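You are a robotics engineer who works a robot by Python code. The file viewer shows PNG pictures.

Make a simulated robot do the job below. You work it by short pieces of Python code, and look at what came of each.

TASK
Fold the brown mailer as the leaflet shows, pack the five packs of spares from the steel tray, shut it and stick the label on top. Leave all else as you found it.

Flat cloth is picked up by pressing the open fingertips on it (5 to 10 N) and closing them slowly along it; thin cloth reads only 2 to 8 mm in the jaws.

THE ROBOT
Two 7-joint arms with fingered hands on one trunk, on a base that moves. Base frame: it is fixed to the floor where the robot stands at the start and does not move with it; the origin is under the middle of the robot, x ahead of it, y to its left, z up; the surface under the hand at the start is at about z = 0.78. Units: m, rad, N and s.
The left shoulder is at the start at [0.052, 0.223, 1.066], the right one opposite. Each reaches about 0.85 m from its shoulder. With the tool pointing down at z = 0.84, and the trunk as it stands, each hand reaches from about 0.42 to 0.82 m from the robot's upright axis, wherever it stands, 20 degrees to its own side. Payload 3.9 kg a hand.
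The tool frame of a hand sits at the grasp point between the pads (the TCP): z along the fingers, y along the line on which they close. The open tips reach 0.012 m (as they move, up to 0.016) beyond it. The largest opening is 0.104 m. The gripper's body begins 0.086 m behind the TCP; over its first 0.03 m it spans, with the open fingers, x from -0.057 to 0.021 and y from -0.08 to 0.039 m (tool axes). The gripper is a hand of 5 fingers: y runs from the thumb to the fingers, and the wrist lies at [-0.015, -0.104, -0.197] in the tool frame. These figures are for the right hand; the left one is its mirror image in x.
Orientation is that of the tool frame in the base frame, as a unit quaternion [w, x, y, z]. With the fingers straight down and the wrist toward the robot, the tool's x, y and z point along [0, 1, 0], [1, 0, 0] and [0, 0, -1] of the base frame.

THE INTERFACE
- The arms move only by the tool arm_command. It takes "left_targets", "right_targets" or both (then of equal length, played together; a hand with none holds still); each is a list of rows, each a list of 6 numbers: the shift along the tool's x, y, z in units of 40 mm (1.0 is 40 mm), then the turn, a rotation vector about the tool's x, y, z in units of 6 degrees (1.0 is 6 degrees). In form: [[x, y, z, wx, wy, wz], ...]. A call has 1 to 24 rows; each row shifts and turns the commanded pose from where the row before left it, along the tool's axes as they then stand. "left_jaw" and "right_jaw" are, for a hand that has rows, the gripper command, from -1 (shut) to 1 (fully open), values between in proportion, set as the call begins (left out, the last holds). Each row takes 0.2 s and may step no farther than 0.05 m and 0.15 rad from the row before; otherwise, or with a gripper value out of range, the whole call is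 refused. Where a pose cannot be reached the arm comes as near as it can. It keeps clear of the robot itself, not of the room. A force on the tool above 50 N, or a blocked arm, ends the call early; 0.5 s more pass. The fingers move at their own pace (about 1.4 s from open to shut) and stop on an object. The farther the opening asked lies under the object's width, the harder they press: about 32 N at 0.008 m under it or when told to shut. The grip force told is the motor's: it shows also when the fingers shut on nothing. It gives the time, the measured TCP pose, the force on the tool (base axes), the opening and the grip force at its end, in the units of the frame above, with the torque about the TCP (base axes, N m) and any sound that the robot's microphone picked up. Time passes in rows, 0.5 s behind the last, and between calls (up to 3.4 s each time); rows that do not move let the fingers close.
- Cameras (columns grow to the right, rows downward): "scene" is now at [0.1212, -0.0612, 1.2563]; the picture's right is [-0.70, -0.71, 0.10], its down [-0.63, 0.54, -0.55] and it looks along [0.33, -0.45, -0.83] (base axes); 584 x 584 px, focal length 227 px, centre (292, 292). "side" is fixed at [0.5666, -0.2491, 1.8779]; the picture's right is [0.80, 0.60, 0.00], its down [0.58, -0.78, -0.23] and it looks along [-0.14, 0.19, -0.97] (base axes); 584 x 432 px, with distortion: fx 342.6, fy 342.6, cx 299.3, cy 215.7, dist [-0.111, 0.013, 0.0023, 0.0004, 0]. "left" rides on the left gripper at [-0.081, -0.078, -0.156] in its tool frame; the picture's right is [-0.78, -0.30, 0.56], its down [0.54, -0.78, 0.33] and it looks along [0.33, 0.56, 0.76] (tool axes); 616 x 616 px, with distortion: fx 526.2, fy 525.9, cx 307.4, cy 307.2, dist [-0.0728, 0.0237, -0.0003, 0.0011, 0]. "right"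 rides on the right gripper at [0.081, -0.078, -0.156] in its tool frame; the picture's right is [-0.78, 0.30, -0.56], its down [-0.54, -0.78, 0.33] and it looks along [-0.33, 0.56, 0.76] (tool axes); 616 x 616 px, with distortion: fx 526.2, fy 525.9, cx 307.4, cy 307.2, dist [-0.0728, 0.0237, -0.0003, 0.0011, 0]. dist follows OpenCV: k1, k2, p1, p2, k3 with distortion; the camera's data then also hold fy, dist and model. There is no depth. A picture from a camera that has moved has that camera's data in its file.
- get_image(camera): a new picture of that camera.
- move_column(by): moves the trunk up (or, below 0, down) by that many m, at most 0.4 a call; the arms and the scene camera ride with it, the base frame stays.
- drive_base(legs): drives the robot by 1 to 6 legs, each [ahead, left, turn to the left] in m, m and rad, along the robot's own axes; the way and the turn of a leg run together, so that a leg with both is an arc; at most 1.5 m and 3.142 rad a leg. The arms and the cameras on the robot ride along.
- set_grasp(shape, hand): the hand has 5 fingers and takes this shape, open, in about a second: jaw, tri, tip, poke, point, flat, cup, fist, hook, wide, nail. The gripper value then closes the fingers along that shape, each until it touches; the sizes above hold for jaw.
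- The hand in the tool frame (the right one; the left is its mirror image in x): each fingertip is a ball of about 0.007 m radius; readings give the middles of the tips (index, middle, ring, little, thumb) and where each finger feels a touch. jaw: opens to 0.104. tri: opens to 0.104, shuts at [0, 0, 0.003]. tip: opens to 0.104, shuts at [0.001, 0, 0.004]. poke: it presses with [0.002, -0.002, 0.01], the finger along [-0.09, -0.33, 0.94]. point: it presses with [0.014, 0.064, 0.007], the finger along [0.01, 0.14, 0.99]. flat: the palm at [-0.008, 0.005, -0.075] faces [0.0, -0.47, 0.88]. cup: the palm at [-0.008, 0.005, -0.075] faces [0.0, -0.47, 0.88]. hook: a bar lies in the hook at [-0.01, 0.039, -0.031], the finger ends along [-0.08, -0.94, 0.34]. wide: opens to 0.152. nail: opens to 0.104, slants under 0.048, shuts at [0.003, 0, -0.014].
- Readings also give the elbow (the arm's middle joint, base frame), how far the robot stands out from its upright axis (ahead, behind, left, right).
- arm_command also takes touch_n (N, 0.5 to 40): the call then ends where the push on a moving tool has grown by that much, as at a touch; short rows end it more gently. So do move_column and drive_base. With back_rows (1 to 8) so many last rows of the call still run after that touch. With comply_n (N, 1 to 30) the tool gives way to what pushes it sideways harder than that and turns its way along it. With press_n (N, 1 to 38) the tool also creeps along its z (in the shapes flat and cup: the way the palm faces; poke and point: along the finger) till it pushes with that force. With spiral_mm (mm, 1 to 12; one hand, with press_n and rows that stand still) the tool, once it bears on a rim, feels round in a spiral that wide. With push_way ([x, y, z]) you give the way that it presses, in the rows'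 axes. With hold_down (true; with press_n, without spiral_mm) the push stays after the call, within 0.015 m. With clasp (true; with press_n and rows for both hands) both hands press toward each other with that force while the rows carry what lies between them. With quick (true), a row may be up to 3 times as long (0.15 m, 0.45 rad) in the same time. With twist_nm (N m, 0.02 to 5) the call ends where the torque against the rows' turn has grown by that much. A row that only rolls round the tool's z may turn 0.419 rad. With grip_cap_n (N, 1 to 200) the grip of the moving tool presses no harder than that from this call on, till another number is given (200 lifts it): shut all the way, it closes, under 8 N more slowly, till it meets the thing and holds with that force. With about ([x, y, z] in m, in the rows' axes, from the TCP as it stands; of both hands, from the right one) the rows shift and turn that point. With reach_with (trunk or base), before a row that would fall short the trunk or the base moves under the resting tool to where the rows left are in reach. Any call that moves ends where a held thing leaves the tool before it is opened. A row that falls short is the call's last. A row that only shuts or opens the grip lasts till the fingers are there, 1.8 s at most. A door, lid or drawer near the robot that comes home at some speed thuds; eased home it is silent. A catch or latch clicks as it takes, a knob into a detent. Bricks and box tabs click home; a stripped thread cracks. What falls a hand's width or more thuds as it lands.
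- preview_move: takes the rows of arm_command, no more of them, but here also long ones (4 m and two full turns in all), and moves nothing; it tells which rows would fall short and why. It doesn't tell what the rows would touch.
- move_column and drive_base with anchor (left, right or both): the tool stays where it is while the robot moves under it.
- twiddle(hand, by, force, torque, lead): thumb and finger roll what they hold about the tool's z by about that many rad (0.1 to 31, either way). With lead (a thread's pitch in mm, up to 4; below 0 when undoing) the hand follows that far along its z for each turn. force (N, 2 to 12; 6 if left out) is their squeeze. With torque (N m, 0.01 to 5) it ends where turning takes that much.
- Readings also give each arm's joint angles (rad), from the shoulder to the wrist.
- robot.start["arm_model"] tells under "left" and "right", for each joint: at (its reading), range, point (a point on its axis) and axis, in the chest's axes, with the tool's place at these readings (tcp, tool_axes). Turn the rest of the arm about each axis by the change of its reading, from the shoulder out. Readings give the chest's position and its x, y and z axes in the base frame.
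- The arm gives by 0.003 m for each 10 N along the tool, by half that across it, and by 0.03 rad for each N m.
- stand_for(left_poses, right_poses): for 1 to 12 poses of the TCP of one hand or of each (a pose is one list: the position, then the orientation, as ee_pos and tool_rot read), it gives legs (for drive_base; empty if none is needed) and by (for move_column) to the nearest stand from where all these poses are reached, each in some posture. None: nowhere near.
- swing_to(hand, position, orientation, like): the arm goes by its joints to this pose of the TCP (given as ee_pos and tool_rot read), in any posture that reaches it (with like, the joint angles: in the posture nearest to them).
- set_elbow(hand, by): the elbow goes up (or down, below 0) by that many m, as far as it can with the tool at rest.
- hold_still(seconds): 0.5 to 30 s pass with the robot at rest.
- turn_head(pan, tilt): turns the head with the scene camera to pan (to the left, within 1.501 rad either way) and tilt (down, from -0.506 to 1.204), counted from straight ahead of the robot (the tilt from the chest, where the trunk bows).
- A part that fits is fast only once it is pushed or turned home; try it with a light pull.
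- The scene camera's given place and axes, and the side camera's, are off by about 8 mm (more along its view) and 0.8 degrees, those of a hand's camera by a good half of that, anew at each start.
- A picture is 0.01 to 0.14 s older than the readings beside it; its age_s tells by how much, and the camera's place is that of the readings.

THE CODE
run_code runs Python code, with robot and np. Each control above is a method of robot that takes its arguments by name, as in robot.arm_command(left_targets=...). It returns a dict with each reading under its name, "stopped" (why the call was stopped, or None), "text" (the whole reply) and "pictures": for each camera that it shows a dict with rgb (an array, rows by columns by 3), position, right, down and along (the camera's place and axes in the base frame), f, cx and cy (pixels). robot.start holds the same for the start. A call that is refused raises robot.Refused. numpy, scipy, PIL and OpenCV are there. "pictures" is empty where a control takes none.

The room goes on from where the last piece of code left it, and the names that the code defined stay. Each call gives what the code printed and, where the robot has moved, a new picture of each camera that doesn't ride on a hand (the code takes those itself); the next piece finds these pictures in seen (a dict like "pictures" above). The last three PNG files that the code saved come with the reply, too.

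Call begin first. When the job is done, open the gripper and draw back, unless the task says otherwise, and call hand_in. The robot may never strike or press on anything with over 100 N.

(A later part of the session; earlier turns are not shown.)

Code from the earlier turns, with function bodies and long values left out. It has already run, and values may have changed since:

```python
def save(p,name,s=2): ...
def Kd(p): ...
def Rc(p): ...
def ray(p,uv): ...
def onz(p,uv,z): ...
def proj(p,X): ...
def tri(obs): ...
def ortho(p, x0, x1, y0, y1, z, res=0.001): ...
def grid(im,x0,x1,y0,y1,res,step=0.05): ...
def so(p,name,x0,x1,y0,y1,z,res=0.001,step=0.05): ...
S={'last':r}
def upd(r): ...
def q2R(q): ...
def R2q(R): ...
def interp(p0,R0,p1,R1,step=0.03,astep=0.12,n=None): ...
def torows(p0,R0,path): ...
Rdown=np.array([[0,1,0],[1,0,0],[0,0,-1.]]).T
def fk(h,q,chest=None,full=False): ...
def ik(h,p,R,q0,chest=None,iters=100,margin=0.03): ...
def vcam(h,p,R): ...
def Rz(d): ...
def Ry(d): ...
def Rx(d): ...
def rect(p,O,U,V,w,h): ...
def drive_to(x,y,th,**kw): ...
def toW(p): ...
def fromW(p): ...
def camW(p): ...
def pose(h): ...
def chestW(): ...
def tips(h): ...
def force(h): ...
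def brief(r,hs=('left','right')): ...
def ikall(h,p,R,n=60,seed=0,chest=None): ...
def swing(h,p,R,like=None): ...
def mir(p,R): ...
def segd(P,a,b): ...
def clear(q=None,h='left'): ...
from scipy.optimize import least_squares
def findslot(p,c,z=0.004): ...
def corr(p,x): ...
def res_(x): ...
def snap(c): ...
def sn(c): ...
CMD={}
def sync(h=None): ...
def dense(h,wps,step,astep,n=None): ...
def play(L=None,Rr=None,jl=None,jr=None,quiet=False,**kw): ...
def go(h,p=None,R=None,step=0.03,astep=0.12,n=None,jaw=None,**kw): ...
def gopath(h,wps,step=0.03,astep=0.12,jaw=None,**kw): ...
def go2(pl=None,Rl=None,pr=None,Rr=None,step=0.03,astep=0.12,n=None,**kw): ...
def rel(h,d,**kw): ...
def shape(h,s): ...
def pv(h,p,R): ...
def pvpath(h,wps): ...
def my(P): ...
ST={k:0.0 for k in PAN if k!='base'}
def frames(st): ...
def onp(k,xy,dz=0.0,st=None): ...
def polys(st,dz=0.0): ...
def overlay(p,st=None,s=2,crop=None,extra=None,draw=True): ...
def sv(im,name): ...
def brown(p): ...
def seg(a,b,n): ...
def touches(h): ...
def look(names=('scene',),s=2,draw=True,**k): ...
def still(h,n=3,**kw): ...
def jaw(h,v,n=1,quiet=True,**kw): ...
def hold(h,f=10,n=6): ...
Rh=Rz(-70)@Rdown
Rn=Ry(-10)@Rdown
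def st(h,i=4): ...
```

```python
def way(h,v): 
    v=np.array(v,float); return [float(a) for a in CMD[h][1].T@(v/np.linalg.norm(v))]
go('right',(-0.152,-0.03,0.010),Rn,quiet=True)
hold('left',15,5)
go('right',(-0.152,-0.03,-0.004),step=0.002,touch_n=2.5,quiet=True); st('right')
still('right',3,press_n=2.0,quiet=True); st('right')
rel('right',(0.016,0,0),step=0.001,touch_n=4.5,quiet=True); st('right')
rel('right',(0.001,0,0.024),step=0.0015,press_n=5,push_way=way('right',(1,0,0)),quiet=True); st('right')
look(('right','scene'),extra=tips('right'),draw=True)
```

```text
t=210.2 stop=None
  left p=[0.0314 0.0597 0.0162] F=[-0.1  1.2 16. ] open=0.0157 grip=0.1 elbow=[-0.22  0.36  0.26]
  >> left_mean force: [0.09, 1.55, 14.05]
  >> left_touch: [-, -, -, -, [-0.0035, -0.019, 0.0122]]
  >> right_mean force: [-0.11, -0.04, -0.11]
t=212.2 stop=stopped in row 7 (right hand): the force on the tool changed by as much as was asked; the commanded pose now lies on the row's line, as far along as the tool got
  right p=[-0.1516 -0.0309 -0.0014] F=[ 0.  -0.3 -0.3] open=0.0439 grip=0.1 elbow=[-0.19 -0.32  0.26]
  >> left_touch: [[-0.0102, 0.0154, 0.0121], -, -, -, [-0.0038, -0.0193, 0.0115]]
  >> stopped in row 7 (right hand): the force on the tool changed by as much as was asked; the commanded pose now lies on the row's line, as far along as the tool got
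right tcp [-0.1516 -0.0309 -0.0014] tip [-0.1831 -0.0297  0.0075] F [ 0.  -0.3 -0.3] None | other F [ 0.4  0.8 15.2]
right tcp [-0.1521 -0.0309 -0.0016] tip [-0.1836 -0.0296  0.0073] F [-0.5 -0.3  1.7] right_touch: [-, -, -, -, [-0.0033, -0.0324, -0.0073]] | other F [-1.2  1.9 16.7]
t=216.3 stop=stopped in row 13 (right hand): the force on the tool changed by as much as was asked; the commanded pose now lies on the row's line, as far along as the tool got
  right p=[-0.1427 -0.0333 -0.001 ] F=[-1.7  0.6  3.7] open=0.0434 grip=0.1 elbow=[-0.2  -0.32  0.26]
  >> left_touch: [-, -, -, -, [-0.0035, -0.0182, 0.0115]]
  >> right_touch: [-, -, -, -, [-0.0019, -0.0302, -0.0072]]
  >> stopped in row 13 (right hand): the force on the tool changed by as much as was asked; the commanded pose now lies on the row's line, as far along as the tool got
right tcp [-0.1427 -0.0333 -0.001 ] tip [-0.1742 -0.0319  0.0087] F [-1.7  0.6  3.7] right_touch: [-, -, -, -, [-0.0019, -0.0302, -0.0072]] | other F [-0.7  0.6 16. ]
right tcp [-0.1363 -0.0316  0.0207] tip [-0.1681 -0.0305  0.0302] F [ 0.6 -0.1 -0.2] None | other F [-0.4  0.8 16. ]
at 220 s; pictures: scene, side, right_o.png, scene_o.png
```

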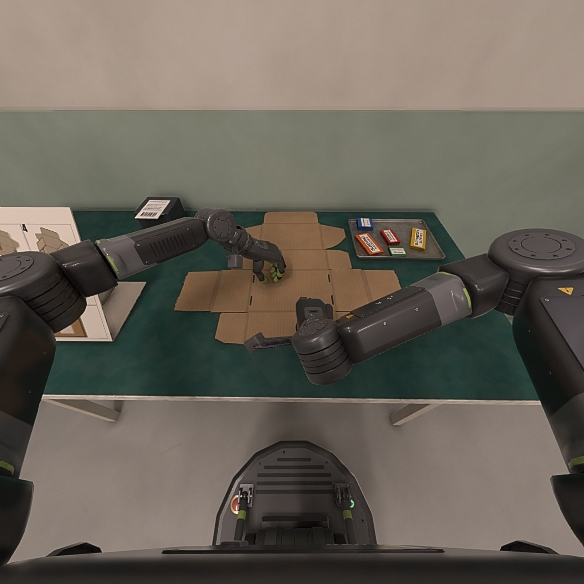

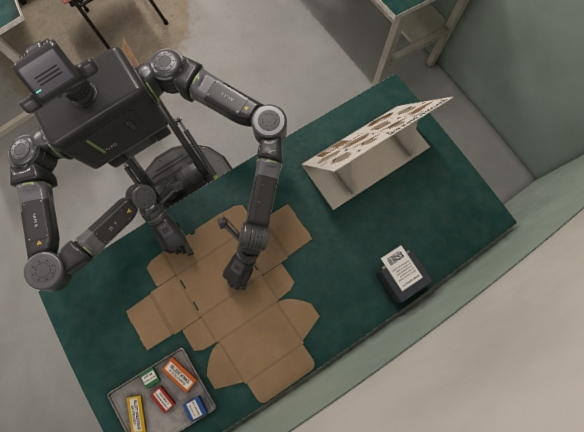

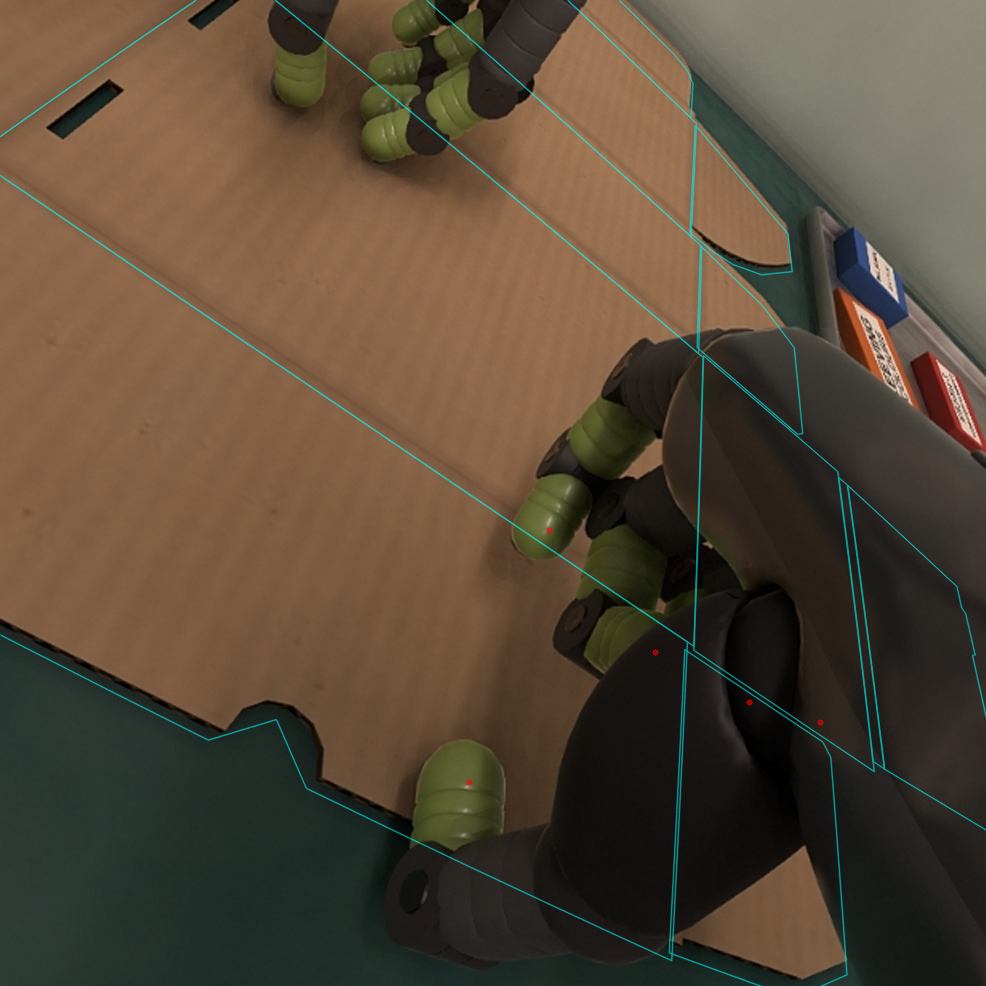

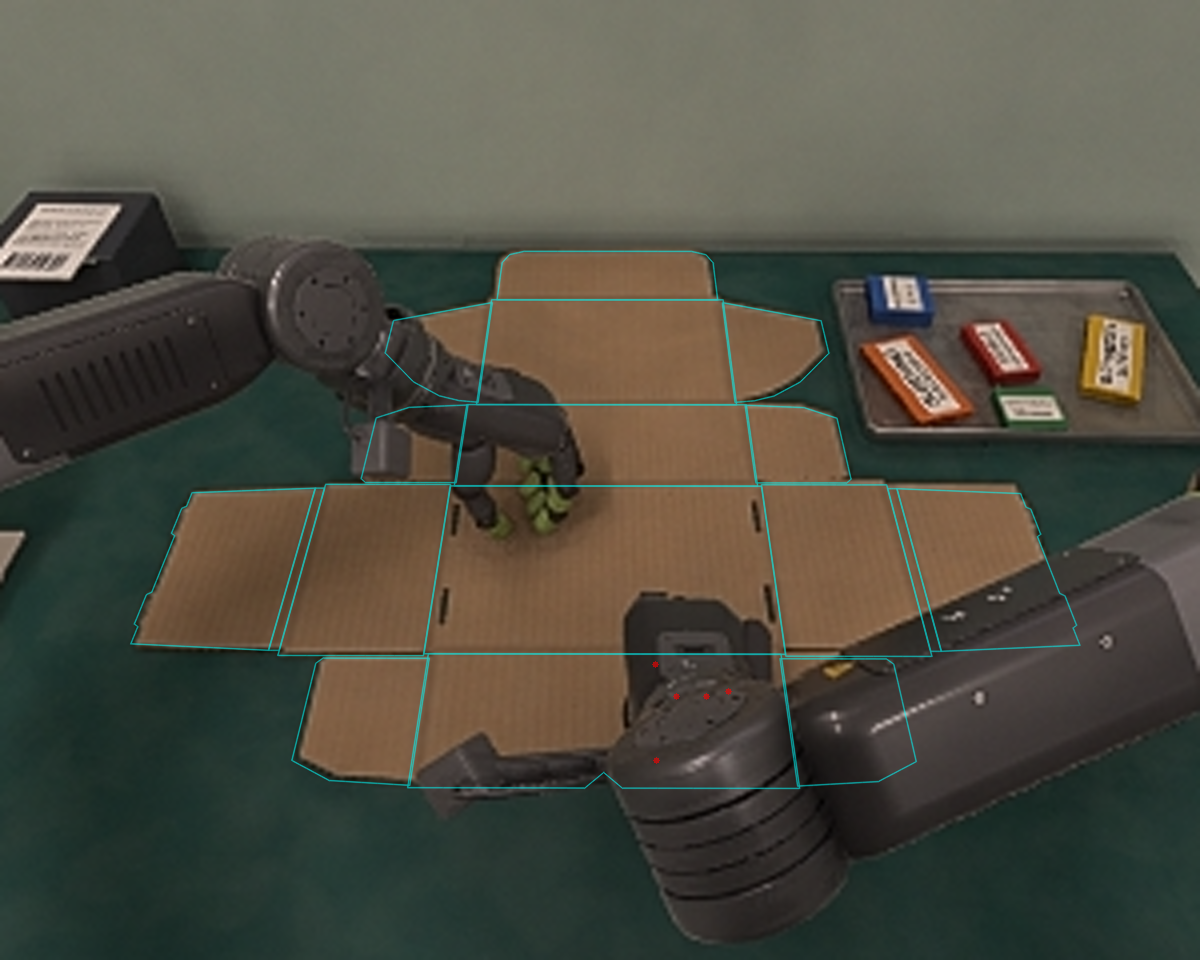

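```python
def fit(cor,keys,commit=True,prior=None):
    # cor: (picture, panel, xy, pixel[, dz])
    def mk(x):
        s=dict(ST); s.update(dict(zip(keys,x))); return s
    def f(x):
        s=mk(x); o=[proj(c[0],onp(c[1],c[2],c[4] if len(c)>4 else 0.0,s))[0]-np.array(c[3]) for c in cor]
        return np.r_[np.concatenate(o),[(x[i]-ST[k])/(0.1 if k in 'xyz' else 100) for i,k in enumerate(keys)]]
    s=least_squares(f,[ST[k] for k in keys],x_scale=[0.001 if k in 'xyz' else 1 for k in keys])
    print({k:round(float(v),4) for k,v in zip(keys,s.x)},s.fun[:2*len(cor)].round(1))
    if commit: ST.update(mk(s.x))
def px(c,u,v):
    # pixel of the last look() picture -> raw pixel
    p=S[c]
    if c=='scene':
        return (np.array([u,v])+.5)/4-.5+S['crop_scene'][:2]
    if c=='side':
        return (np.array([u,v])+.5)/4-.5+S['crop_side'][:2]
    return (np.array([u,v])+.5)/1.6-.5
def look(names=('scene',),draw=True,new=True,**k):
    for c in names:
        if new: S[c]=snap(c)
        p=S[c]
        if c=='scene':
            u=proj(p,[[ST['x'],ST['y'],0.08]])[0].astype(int); crop=(max(0,u[0]-150),max(0,u[1]-130),u[0]+150,u[1]+110); ss=4
        elif c=='side':
            u=proj(p,[[ST['x'],ST['y'],0.05]])[0].astype(int); crop=(max(0,u[0]-120),max(0,u[1]-110),u[0]+120,min(432,u[1]+110)); ss=4
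        else: crop=None; ss=1.6
        S['crop_'+c]=np.array(crop) if crop else None
        sv(overlay(p,s=ss,crop=crop,draw=draw,**k),c+'_o.png')
p=S['right']; t=0.0012
fit([(p,'F',(-0.171,0.011),px('right',225,727),t),(p,'F',(-0.171,-0.011),px('right',322,775),t),(p,'eFR',(-0.1665,-0.162),px('right',803,974),t),(p,'eFR',(-0.1535,-0.187),px('right',846,956),t),(p,'base',(-0.0405,0.1113),px('right',85,108),t),(p,'dR',(0.238,-0.193),px('right',789,262),t),(p,'B',(0.0775,-0.115),px('right',700,349),t)],['x','y','yaw','F'])
```

```text
{'x': 0.0034, 'y': 0.0002, 'yaw': 0.7076, 'F': -0.2404} [ 0.1  0.5 -0.2 -0.2 -2.1  2.5  3.2 -0.5  1.5 -0.9  0.3 -0.1 -0.9 -4.2]
at 220 s; pictures: none, as the robot has not moved
```

```python
go('right',(-0.152,0.04,0.012),Rn,quiet=True)
go('right',(-0.150,0.04,-0.004),step=0.002,touch_n=2.5,quiet=True); st('right')
still('right',3,press_n=2.0,quiet=True); st('right')
for i in range(10):
    rel('right',(0.002,0,0),quiet=True); st('right')
    if force('right')[0]<-6: break
c0=CMD['right'][0].copy(); r0=0.0945
def arcpt(a,sq): 
    a=np.radians(a); return c0+np.array([r0-(r0-sq)*np.cos(a),0,(r0-sq)*np.sin(a)])
prev=0
for a in (5,10,16,23,30,38,46):
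    gopath('right',[(arcpt(b,min(0.002,b*0.0002)),None) for b in np.linspace(prev,a,4)[1:]],quiet=True); prev=a; print(a,end=' '); st('right')
    if force('right')[0]>-0.8 and touches('right') is None: break
look(('right','scene'))
```

```text
t=224.5 stop=stopped in row 9 (right hand): the force on the tool changed by as much as was asked; the commanded pose now lies on the row's line, as far along as the tool got
  right p=[-0.1496  0.0392 -0.0005] F=[-0.2 -0.5  0.4] open=0.0435 grip=0.1 elbow=[-0.18 -0.25  0.25]
  >> left_touch: [[-0.0091, 0.015, 0.0117], -, -, -, [-0.0037, -0.0193, 0.0125]]
  >> right_touch: [-, -, -, -, [-0.0027, -0.0329, -0.0068]]
  >> stopped in row 9 (right hand): the force on the tool changed by as much as was asked; the commanded pose now lies on the row's line, as far along as the tool got
right tcp [-0.1496  0.0392 -0.0005] tip [-0.1814  0.0401  0.009 ] F [-0.2 -0.5  0.4] right_touch: [-, -, -, -, [-0.0027, -0.0329, -0.0068]] | other F [ 0.1 -0.7 14.5]
right tcp [-0.1496  0.0397 -0.0007] tip [-0.1814  0.0406  0.0089] F [-0.4  0.1  4.3] right_touch: [-, -, -, -, [-0.0031, -0.033, -0.0069]] | other F [-0.2  1.3 15.3]
right tcp [-0.148   0.0409 -0.0023] tip [-0.1798  0.0418  0.0073] F [-0.9 -0.4  2.3] right_touch: [-, -, -, -, [-0.0023, -0.033, -0.0074]] | other F [-1.3  1.9 14.7]
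right tcp [-0.1447  0.0395 -0.0013] tip [-0.1766  0.0404  0.0083] F [-0.7  0.8  1.6] right_touch: [-, -, -, -, [-0.0037, -0.0327, -0.0065]] | other F [-0.9  2.1 15.6]
right tcp [-0.1435  0.0411 -0.0006] tip [-0.1766  0.0422  0.0091] F [-1.  -1.2  2.5] right_touch: [-, -, -, -, [-0.0033, -0.0344, -0.0068]] | other F [-0.6  0.8 15.2]
right tcp [-0.1428  0.041  -0.0008] tip [-0.1751  0.0423  0.0083] F [-3.1  0.2  2.4] right_touch: [-, -, -, -, [-0.0016, -0.0294, -0.0069]] | other F [ 0.2  0.5 13.3]
right tcp [-0.1409  0.0403  0.0004] tip [-0.1743  0.042   0.0097] F [-4.4  2.   1.6] right_touch: [-, -, -, -, [-0.0015, -0.028, -0.0062]] | other F [-0.6  1.4 15. ]
right tcp [-0.1411  0.0404  0.0002] tip [-0.1745  0.0421  0.0095] F [-8.5  0.5  2.2] right_touch: [-, -, -, -, [-0.0024, -0.0266, -0.0056]] | other F [ 0.6  1.3 13.7]
5 right tcp [-0.1396  0.0391  0.0048] tip [-0.173   0.0399  0.0132] F [-10.2  -0.7  -0.7] right_touch: [-, -, -, -, [-0.0027, -0.0259, -0.0057]] | other F [ 1.8 -0.6 12.3]
10 right tcp [-0.1387  0.0392  0.0137] tip [-0.1711  0.0403  0.0228] F [-11.4  -1.5   0.1] right_touch: [-, -, -, -, [-0.0022, -0.0237, -0.0069]] | other F [ 1.2  0.1 15.6]
16 right tcp [-0.1376  0.0385  0.0228] tip [-0.1695  0.04    0.0326] F [-8.1  0.1  0.1] right_touch: [-, -, -, -, [-0.0019, -0.0251, -0.0066]] | other F [ 1.3  0.9 15.4]
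23 right tcp [-0.1284  0.0382  0.035 ] tip [-0.1605  0.0394  0.0446] F [-1.2 -0.1 -0.4] None | other F [ 1.6 -0.7 15.5]
30 right tcp [-0.1238  0.0389  0.0435] tip [-0.1558  0.04    0.0531] F [-0.2  0.9  0.3] None | other F [ 0.3 -0.5 14.2]
at 235 s; pictures: scene, side, right_o.png, scene_o.png
```

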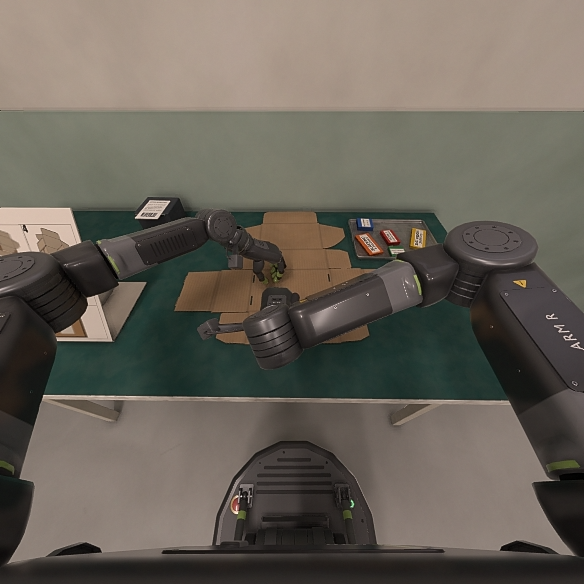

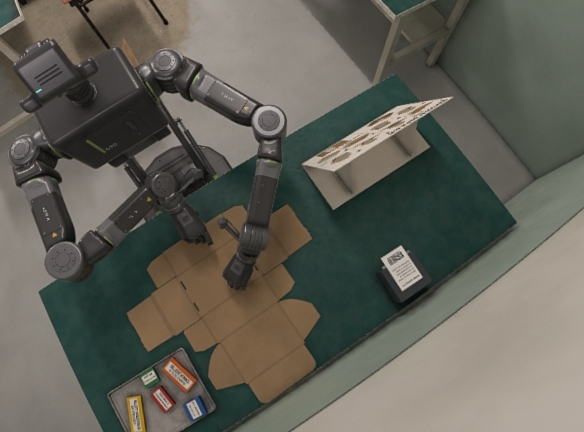

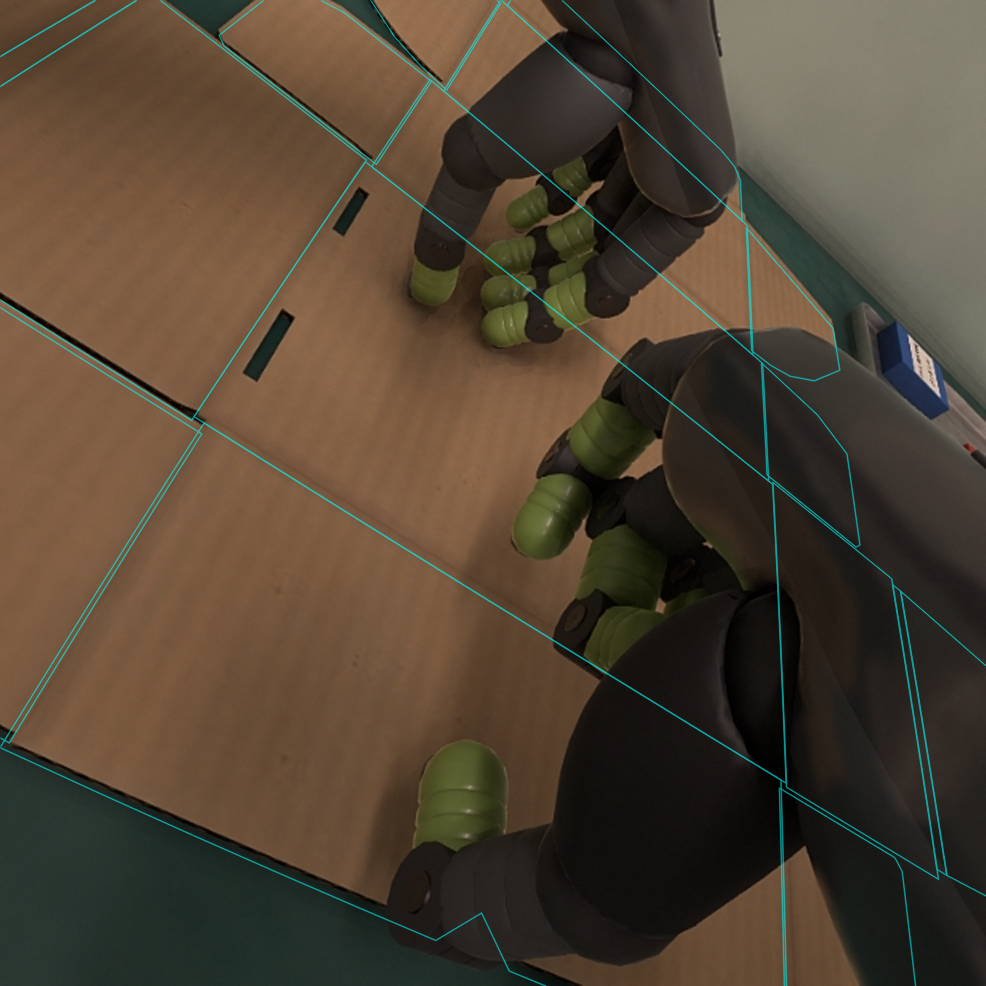

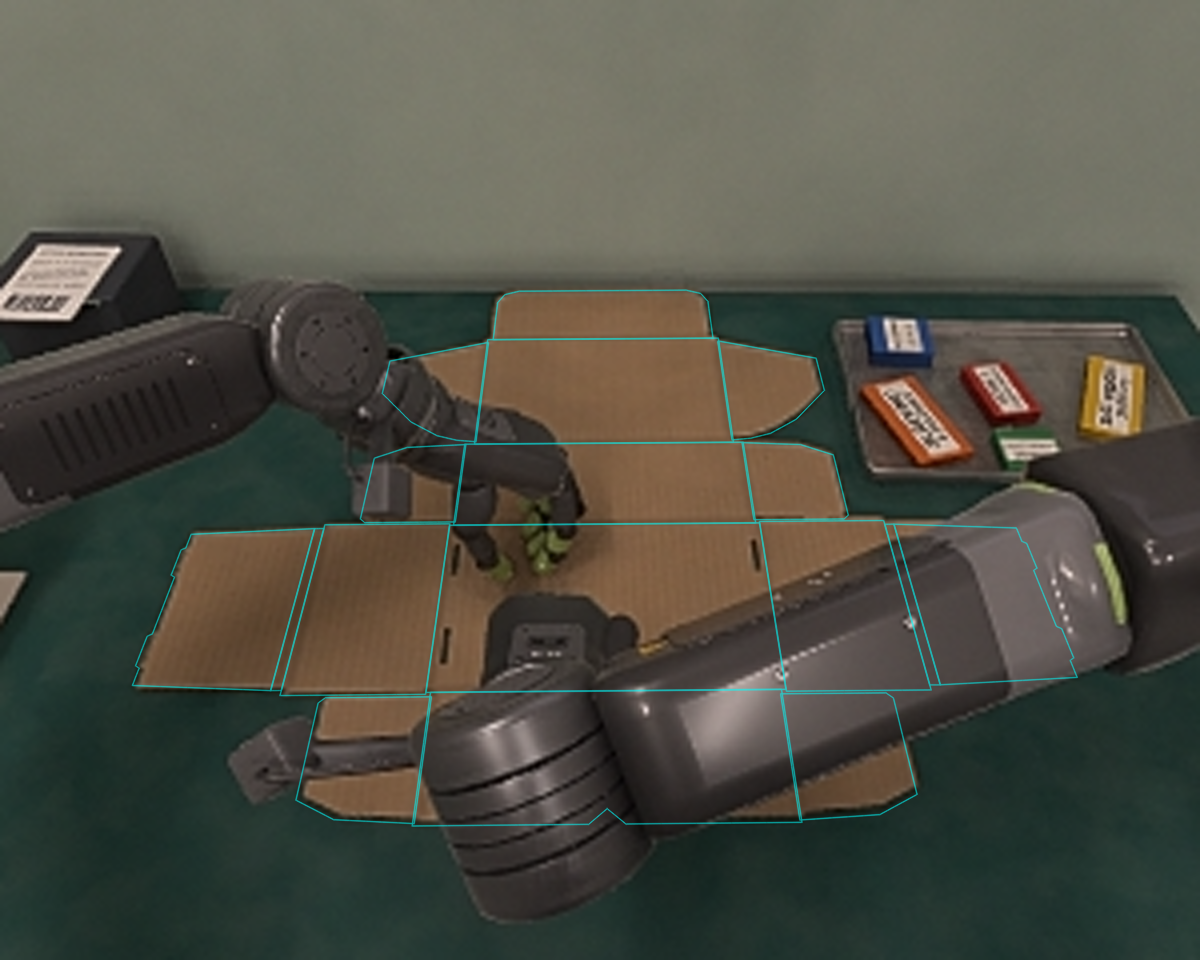

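```python
go('right',(-0.17,-0.05,0.04),Rn,quiet=True)
go('right',(-0.185,-0.05,0.012),Rn)
look(('right','scene'))
```

```text
t=237.4 stop=None
  right p=[-0.1845 -0.0514  0.0098] F=[-0.5 -1.   0. ] open=0.0436 grip=0.1 elbow=[-0.2  -0.34  0.26]
  >> left_touch: [[-0.0094, 0.0151, 0.0112], -, -, -, [-0.0028, -0.0184, 0.0123]]
at 237 s; pictures: scene, side, right_o.png, scene_o.png
```

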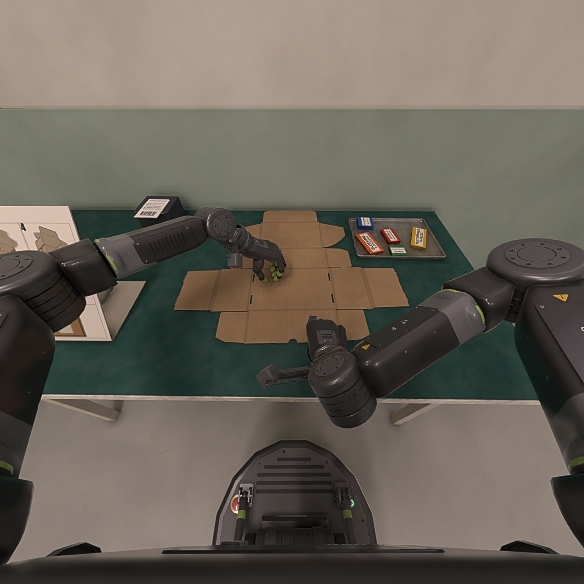

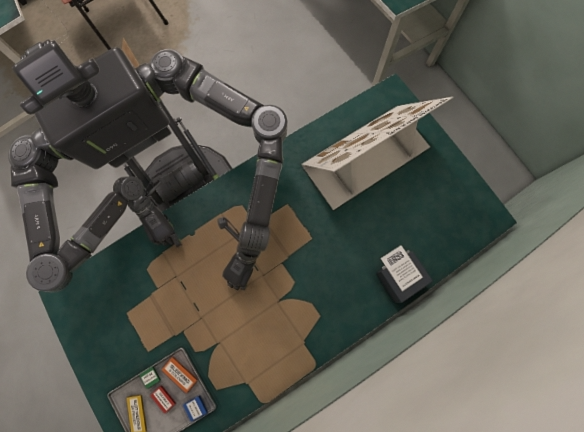

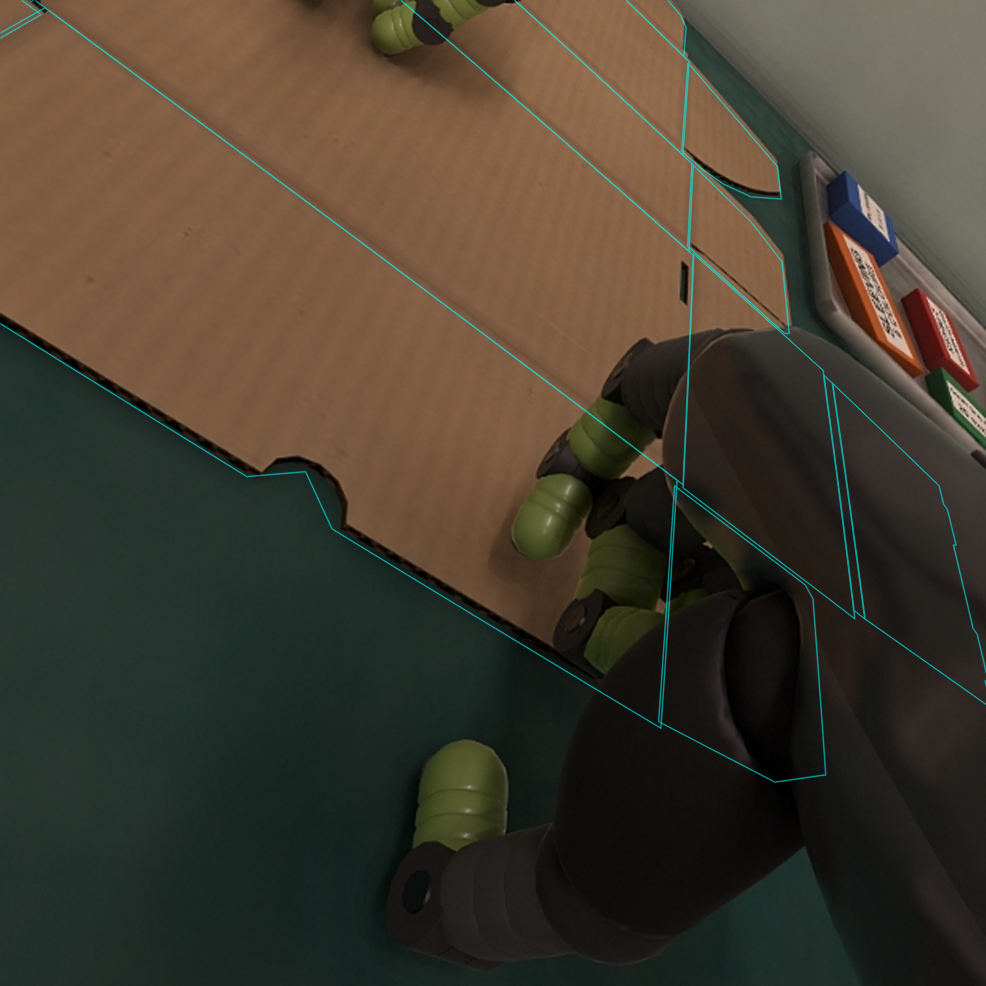

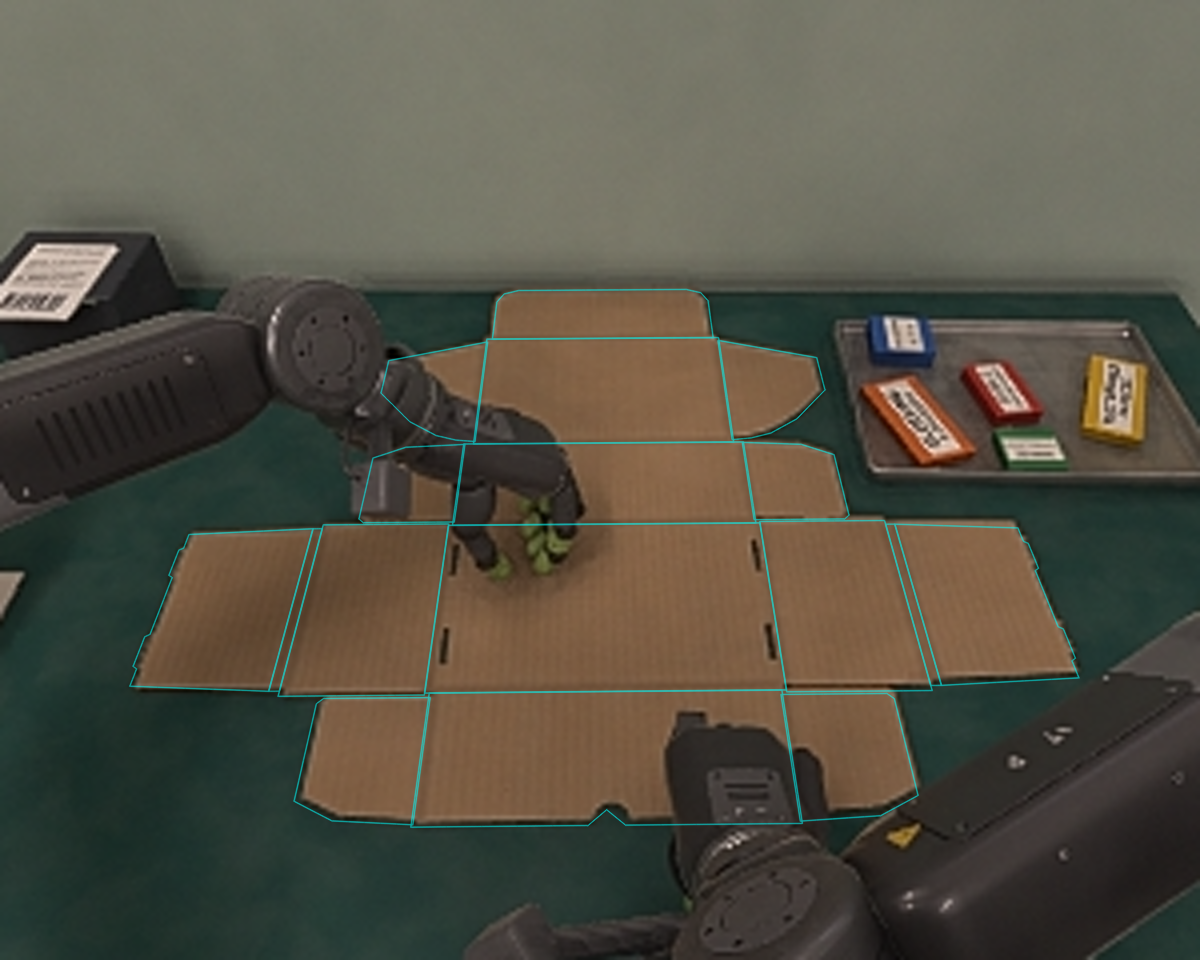

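```python
go('right',(-0.15,-0.0,0.05),Rn,quiet=True)
shape('right','tip'); jaw('right',0.8)
Rt=Ry(-6)@Rdown
def tipgo(h,i,P,R,**kw):
    off=np.array(S['last'][h+'_fingertips'][i]); return go(h,np.array(P)-R@off,R,**kw)
print(S['last']['right_fingertips'])
tipgo('right',4,(-0.184,0.04,0.02),Rt,quiet=True)
tipgo('right',4,(-0.184,0.04,0.004),Rt,step=0.002,touch_n=2.5,quiet=True); st('right'); print(S['last']['right_fingertips'])
still('right',3,press_n=2.0,quiet=True); st('right')
for i in range(12):
    rel('right',(0.002,0,0),quiet=True); st('right')
    if force('right')[0]<-7: break
print(S['last']['right_fingertips'])
look(('right',))
```

```text
[[0.0002, 0.0494, 0.0056], [-0.0088, -0.0039, -0.047], [-0.0248, -0.0072, -0.0552], [-0.0364, -0.0088, -0.0611], [0.0007, -0.0543, 0.0032]]
t=243.4 stop=stopped in row 8 (right hand): the force on the tool changed by as much as was asked; the commanded pose now lies on the row's line, as far along as the tool got
  right p=[-0.1297  0.0398  0.0162] F=[-0.2 -0.5  1.1] open=0.0946 grip=0.1 elbow=[-0.18 -0.26  0.26]
  >> left_touch: [[-0.0098, 0.0152, 0.0119], -, -, -, [-0.0044, -0.019, 0.0119]]
  >> right_touch: [-, -, -, -, [0.0001, -0.0548, 0.0099]]
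  >> stopped in row 8 (right hand): the force on the tool changed by as much as was asked; the commanded pose now lies on the row's line, as far along as the tool got
right tcp [-0.1297  0.0398  0.0162] tip [-0.1839  0.0399  0.0081] F [-0.2 -0.5  1.1] right_touch: [-, -, -, -, [0.0001, -0.0548, 0.0099]] | other F [-0.2 -0.8 14.3]
[[0.0006, 0.05, 0.0049], [-0.0088, -0.0039, -0.047], [-0.0248, -0.0072, -0.0552], [-0.036, -0.0084, -0.0603], [0.0001, -0.0547, 0.0024]]
right tcp [-0.1292  0.0395  0.0152] tip [-0.1833  0.0395  0.007 ] F [-0.9  0.   2.3] right_touch: [-, -, -, -, [0.0013, -0.0569, 0.0098]] | other F [ 1.5  0.8 13.8]
right tcp [-0.1266  0.0395  0.0154] tip [-0.1818  0.0399  0.0074] F [-0.8 -0.3  2.2] right_touch: [-, -, -, -, [0.0002, -0.0573, 0.0088]] | other F [ 1.6  1.  14.8]
right tcp [-0.1262  0.041   0.0155] tip [-0.1816  0.0402  0.0065] F [-0.4  0.4  0.9] right_touch: [-, -, -, -, [-0.0009, -0.0565, 0.0103]] | other F [-0.4  0.4 13.7]
right tcp [-0.124   0.0395  0.0146] tip [-0.1794  0.0388  0.0056] F [-1.1  0.1  0.7] right_touch: [-, -, -, -, [0.0021, -0.0589, 0.0093]] | other F [-0.6  0.3 15.8]
right tcp [-0.1199  0.0394  0.0157] tip [-0.173   0.0394  0.0064] F [-0.7 -0.5  1.1] right_touch: [-, -, -, -, [-0.0006, -0.055, 0.0099]] | other F [ 0.8  0.6 15.3]
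right tcp [-0.1192  0.0399  0.0144] tip [-0.1723  0.04    0.0051] F [0.3 0.  1.4] right_touch: [-, -, -, -, [-0.0002, -0.0546, 0.0108]] | other F [ 0.7  0.1 15.3]
right tcp [-0.1169  0.0387  0.0158] tip [-0.1716  0.0387  0.0072] F [-0.7  0.5  0.4] right_touch: [-, -, -, -, [-0.0008, -0.0537, 0.0094]] | other F [-0.5  1.  14.8]
right tcp [-0.1144  0.0395  0.0154] tip [-0.1703  0.04    0.007 ] F [-2.1 -0.2  0.7] right_touch: [-, -, -, -, [0.0003, -0.0531, 0.0069]] | other F [ 2.   0.8 14.3]
right tcp [-0.1134  0.0403  0.0161] tip [-0.1694  0.0407  0.0082] F [-3.8 -0.   2.1] right_touch: [-, -, -, -, [-0.0001, -0.0523, 0.0068]] | other F [ 1.2 -0.2 13.7]
right tcp [-0.1107  0.0387  0.0166] tip [-0.1667  0.039   0.0087] F [-4.4 -0.7  3.7] right_touch: [-, -, -, -, [0.0, -0.0551, 0.0077]] | other F [ 1.   0.5 14.2]
right tcp [-0.1113  0.041   0.0172] tip [-0.1669  0.0407  0.0085] F [-4.  -0.   6.2] right_touch: [-, -, -, -, [-0.0004, -0.0562, 0.0079]] | other F [ 0.5  0.8 14.6]
right tcp [-0.107   0.0397  0.0193] tip [-0.1599  0.0392  0.0105] F [-3.9 -0.8  3.4] right_touch: [-, -, -, -, [-0.0019, -0.0559, 0.0092]] | other F [-0.4 -0.6 13.6]
right tcp [-0.1053  0.0405  0.0166] tip [-0.1588  0.0405  0.008 ] F [-2.5 -1.5  5.3] right_touch: [-, -, -, -, [-0.0018, -0.0562, 0.0084]] | other F [ 0.6 -0.4 14.6]
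[[0.0001, 0.051, 0.0053], [-0.0088, -0.0039, -0.047], [-0.0248, -0.0072, -0.0552], [-0.036, -0.0084, -0.0603], [0.0002, -0.0541, 0.0032]]
at 252 s; pictures: scene, side, right_o.png
```

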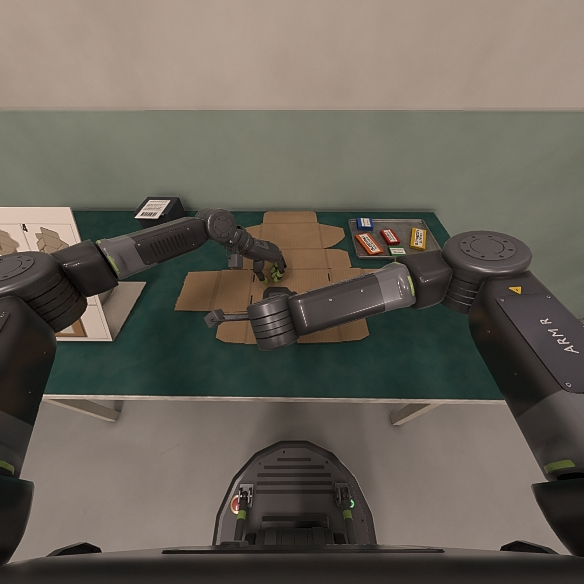

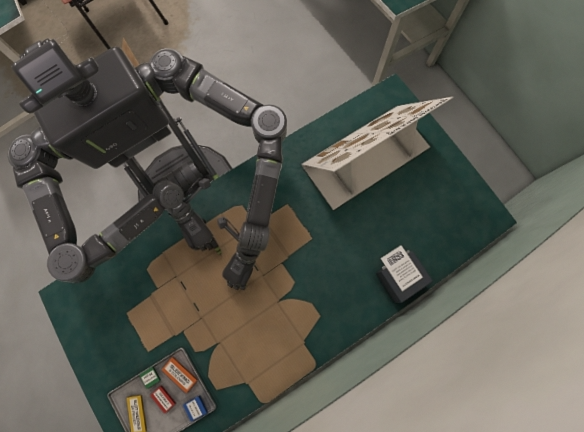

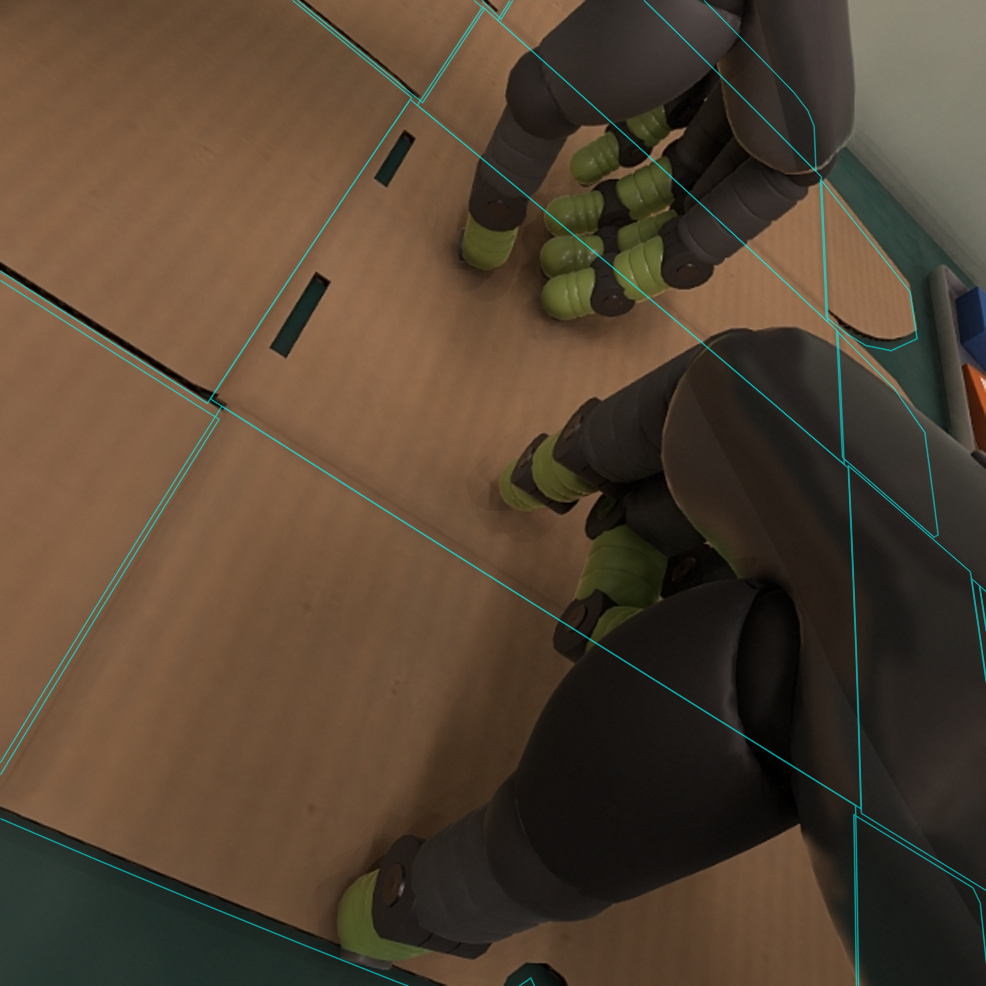

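```python
rel('right',(0,0,0.03),quiet=True)
shape('right','nail'); jaw('right',0.05)
print(S['last']['right_fingertips'],S['last']['right_opening'])
Rt=Ry(-4)@Rdown
tipgo('right',4,(-0.182,0.04,0.03),Rt,quiet=True)
tipgo('right',4,(-0.182,0.04,0.004),Rt,step=0.002,touch_n=2.5,quiet=True); st('right'); print(S['last']['right_fingertips'])
still('right',4,press_n=5.0,quiet=True); st('right');print(S['last']['right_fingertips'])
for i in range(10):
    rel('right',(0.002,0,0),quiet=True); st('right')
    if force('right')[0]<-7: break
print(S['last']['right_fingertips'])
look(('right',),draw=False)
```

```text
[[0.0023, 0.02, -0.0091], [-0.0085, -0.0042, -0.0504], [-0.0248, -0.0075, -0.0585], [-0.0358, -0.0079, -0.0648], [0.0019, -0.0214, -0.0122]] 0.0323
t=259.9 stop=stopped in row 13 (right hand): the force on the tool changed by as much as was asked; the commanded pose now lies on the row's line, as far along as the tool got
  right p=[-0.1486  0.0404  0.0015] F=[0.2 0.5 0.8] open=0.0545 grip=0.1 elbow=[-0.19 -0.26  0.25]
  >> left_touch: [[-0.0096, 0.0152, 0.0117], -, -, -, [-0.0033, -0.0195, 0.0113]]
  >> right_touch: [-, -, -, -, [-0.0032, -0.0313, -0.0011]]
  >> stopped in row 13 (right hand): the force on the tool changed by as much as was asked; the commanded pose now lies on the row's line, as far along as the tool got
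right tcp [-0.1486  0.0404  0.0015] tip [-0.1844  0.0403  0.009 ] F [0.2 0.5 0.8] right_touch: [-, -, -, -, [-0.0032, -0.0313, -0.0011]] | other F [-0.8  0.5 16.2]
[[0.0004, 0.0344, -0.0089], [-0.0092, -0.0044, -0.0479], [-0.0253, -0.0064, -0.0562], [-0.0377, -0.0084, -0.0621], [-0.0004, -0.0352, -0.01]]
right tcp [-0.1478  0.0398 -0.0004] tip [-0.1836  0.0397  0.0071] F [-0.7 -0.7  4.4] right_touch: [-, -, -, -, [-0.0039, -0.0322, -0.0011]] | other F [ 0.1  0.  15.5]
[[0.0004, 0.0344, -0.0089], [-0.0092, -0.0044, -0.0479], [-0.0253, -0.0064, -0.0562], [-0.0377, -0.0084, -0.0621], [-0.0004, -0.0352, -0.01]]
right tcp [-0.1463  0.0412  0.0019] tip [-0.1833  0.0415  0.0097] F [-2.5 -0.7  4.8] right_touch: [-, -, -, -, [-0.0037, -0.0329, -0.0011]] | other F [-0.3 -2.4 12.9]
right tcp [-0.1454  0.0404  0.0023] tip [-0.1824  0.0407  0.0101] F [-2.  -0.7  6.3] right_touch: [-, -, -, -, [-0.0033, -0.0325, 0.0002]] | other F [ 1.6  0.1 15.7]
right tcp [-0.1426  0.0401  0.0018] tip [-0.1785  0.0408  0.0097] F [-2.4 -1.1  5. ] right_touch: [-, -, -, -, [-0.0042, -0.0317, -0.0011]] | other F [ 0.8  0.9 15.1]
right tcp [-0.142   0.0386  0.0019] tip [-0.1771  0.0385  0.0099] F [-2.3  0.5  3.7] right_touch: [-, -, -, -, [-0.0028, -0.0322, -0.0009]] | other F [-0.6  0.6 15.9]
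right tcp [-0.139   0.0401  0.0018] tip [-0.1741  0.0399  0.0098] F [-2.4 -0.2  4. ] right_touch: [-, -, -, -, [-0.0037, -0.0329, -0.0004]] | other F [ 1.   0.7 14.6]
right tcp [-0.1384  0.0417  0.0026] tip [-0.1735  0.0415  0.0105] F [-2.1  0.1  4.6] right_touch: [-, -, -, -, [-0.0043, -0.032, -0.0011]] | other F [ 1.4  1.2 15.4]
right tcp [-0.1356  0.0413  0.0018] tip [-0.1723  0.041   0.0094] F [-2.5 -1.1  5.8] right_touch: [-, -, -, -, [-0.0043, -0.0328, -0.0007]] | other F [ 0.   1.7 15. ]
right tcp [-0.1341  0.0394  0.0024] tip [-0.1703  0.0397  0.01  ] F [-3.5 -0.6  4. ] right_touch: [-, -, -, -, [-0.0019, -0.0324, -0.002]] | other F [-0.   1.3 13.5]
right tcp [-0.1322  0.0407  0.0024] tip [-0.1687  0.0416  0.0102] F [-4.1 -0.8  5.3] right_touch: [-, -, -, -, [-0.0012, -0.0323, -0.0024]] | other F [-0.1  1.2 14.1]
right tcp [-0.131   0.041   0.0015] tip [-0.1686  0.0409  0.0083] F [-7.4  0.2  4.6] right_touch: [-, -, -, -, [-0.0005, -0.0343, -0.0037]] | other F [ 0.7  0.9 15.6]
[[0.0004, 0.0344, -0.0089], [-0.0092, -0.0044, -0.0479], [-0.0253, -0.0064, -0.0562], [-0.0377, -0.0084, -0.0621], [-0.0003, -0.0371, -0.0093]]
at 268 s; pictures: scene, side, right_o.png
```

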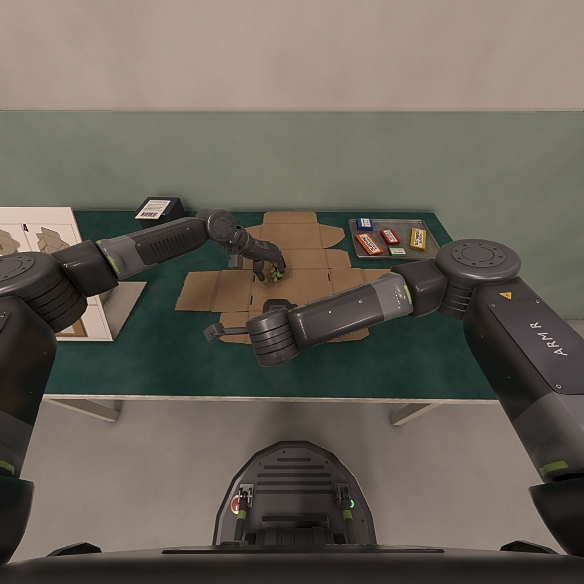

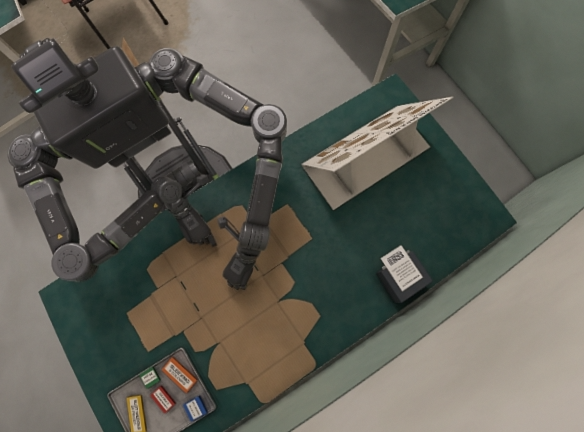

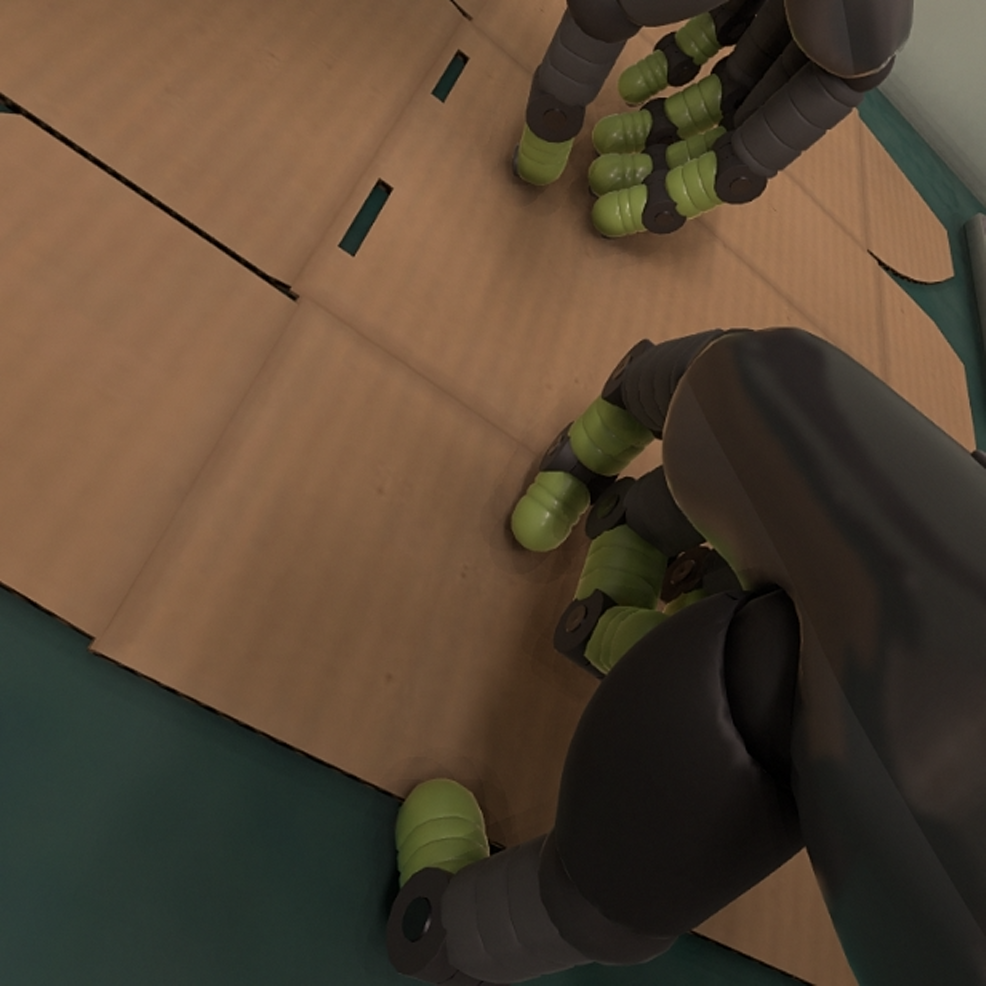

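```python
c0=CMD['right'][0].copy(); c0[2]+=0.0015
prev=0
for a in (3,8,14,20,26,32,40,48):
    gopath('right',[(arcpt(b,min(0.002,b*0.0002)),None) for b in np.linspace(prev,a,4)[1:]],quiet=True); prev=a; print(a,end=' '); st('right')
    if touches('right') is None: break
look(('right',))
```

```text
3 right tcp [-0.1319  0.0407  0.005 ] tip [-0.1686  0.041   0.011 ] F [-8.9  0.3 -0.5] right_touch: [-, -, -, -, [-0.0023, -0.0343, -0.0007]] | other F [ 0.6 -1.8 14.8]
8 right tcp [-0.1319  0.0407  0.014 ] tip [-0.1682  0.0408  0.0215] F [-11.    0.6  -0.4] right_touch: [-, -, -, -, [-0.0025, -0.0327, -0.0004]] | other F [ 1.1 -1.5 15.2]
14 right tcp [-0.1292  0.0404  0.0233] tip [-0.1649  0.0392  0.0314] F [-10.6  -0.6   0.9] right_touch: [-, -, -, -, [-0.0049, -0.0316, -0.002]] | other F [ 0.9  0.8 14.8]
20 right tcp [-0.1265  0.0396  0.0329] tip [-0.163   0.0396  0.0397] F [-9.  -1.7 -0.3] right_touch: [-, -, -, -, [-0.004, -0.0338, 0.0008]] | other F [ 1.7  1.2 14.6]
26 right tcp [-0.1232  0.0398  0.0408] tip [-0.1597  0.0397  0.0477] F [-11.2  -1.4   2.1] right_touch: [-, -, -, -, [-0.0034, -0.0336, -0.0011]] | other F [ 1.5  0.9 15.1]
32 right tcp [-0.1184  0.0404  0.0502] tip [-0.1549  0.0403  0.0571] F [-11.1  -1.2   3.3] right_touch: [-, -, -, -, [-0.0026, -0.0328, -0.0012]] | other F [ 2.6  1.4 15. ]
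40 right tcp [-0.1104  0.0411  0.0611] tip [-0.1469  0.041   0.0681] F [-10.4  -0.8   4.2] right_touch: [-, -, -, -, [-0.0046, -0.033, -0.0005]] | other F [ 0.4  1.2 15. ]
48 right tcp [-0.0997  0.0408  0.0728] tip [-0.1351  0.041   0.0809] F [-8.3 -0.3  5.1] right_touch: [-, -, -, -, [-0.0024, -0.0325, -0.0009]] | other F [ 2.6 -1.7 12.8]
at 277 s; pictures: scene, side, right_o.png
```

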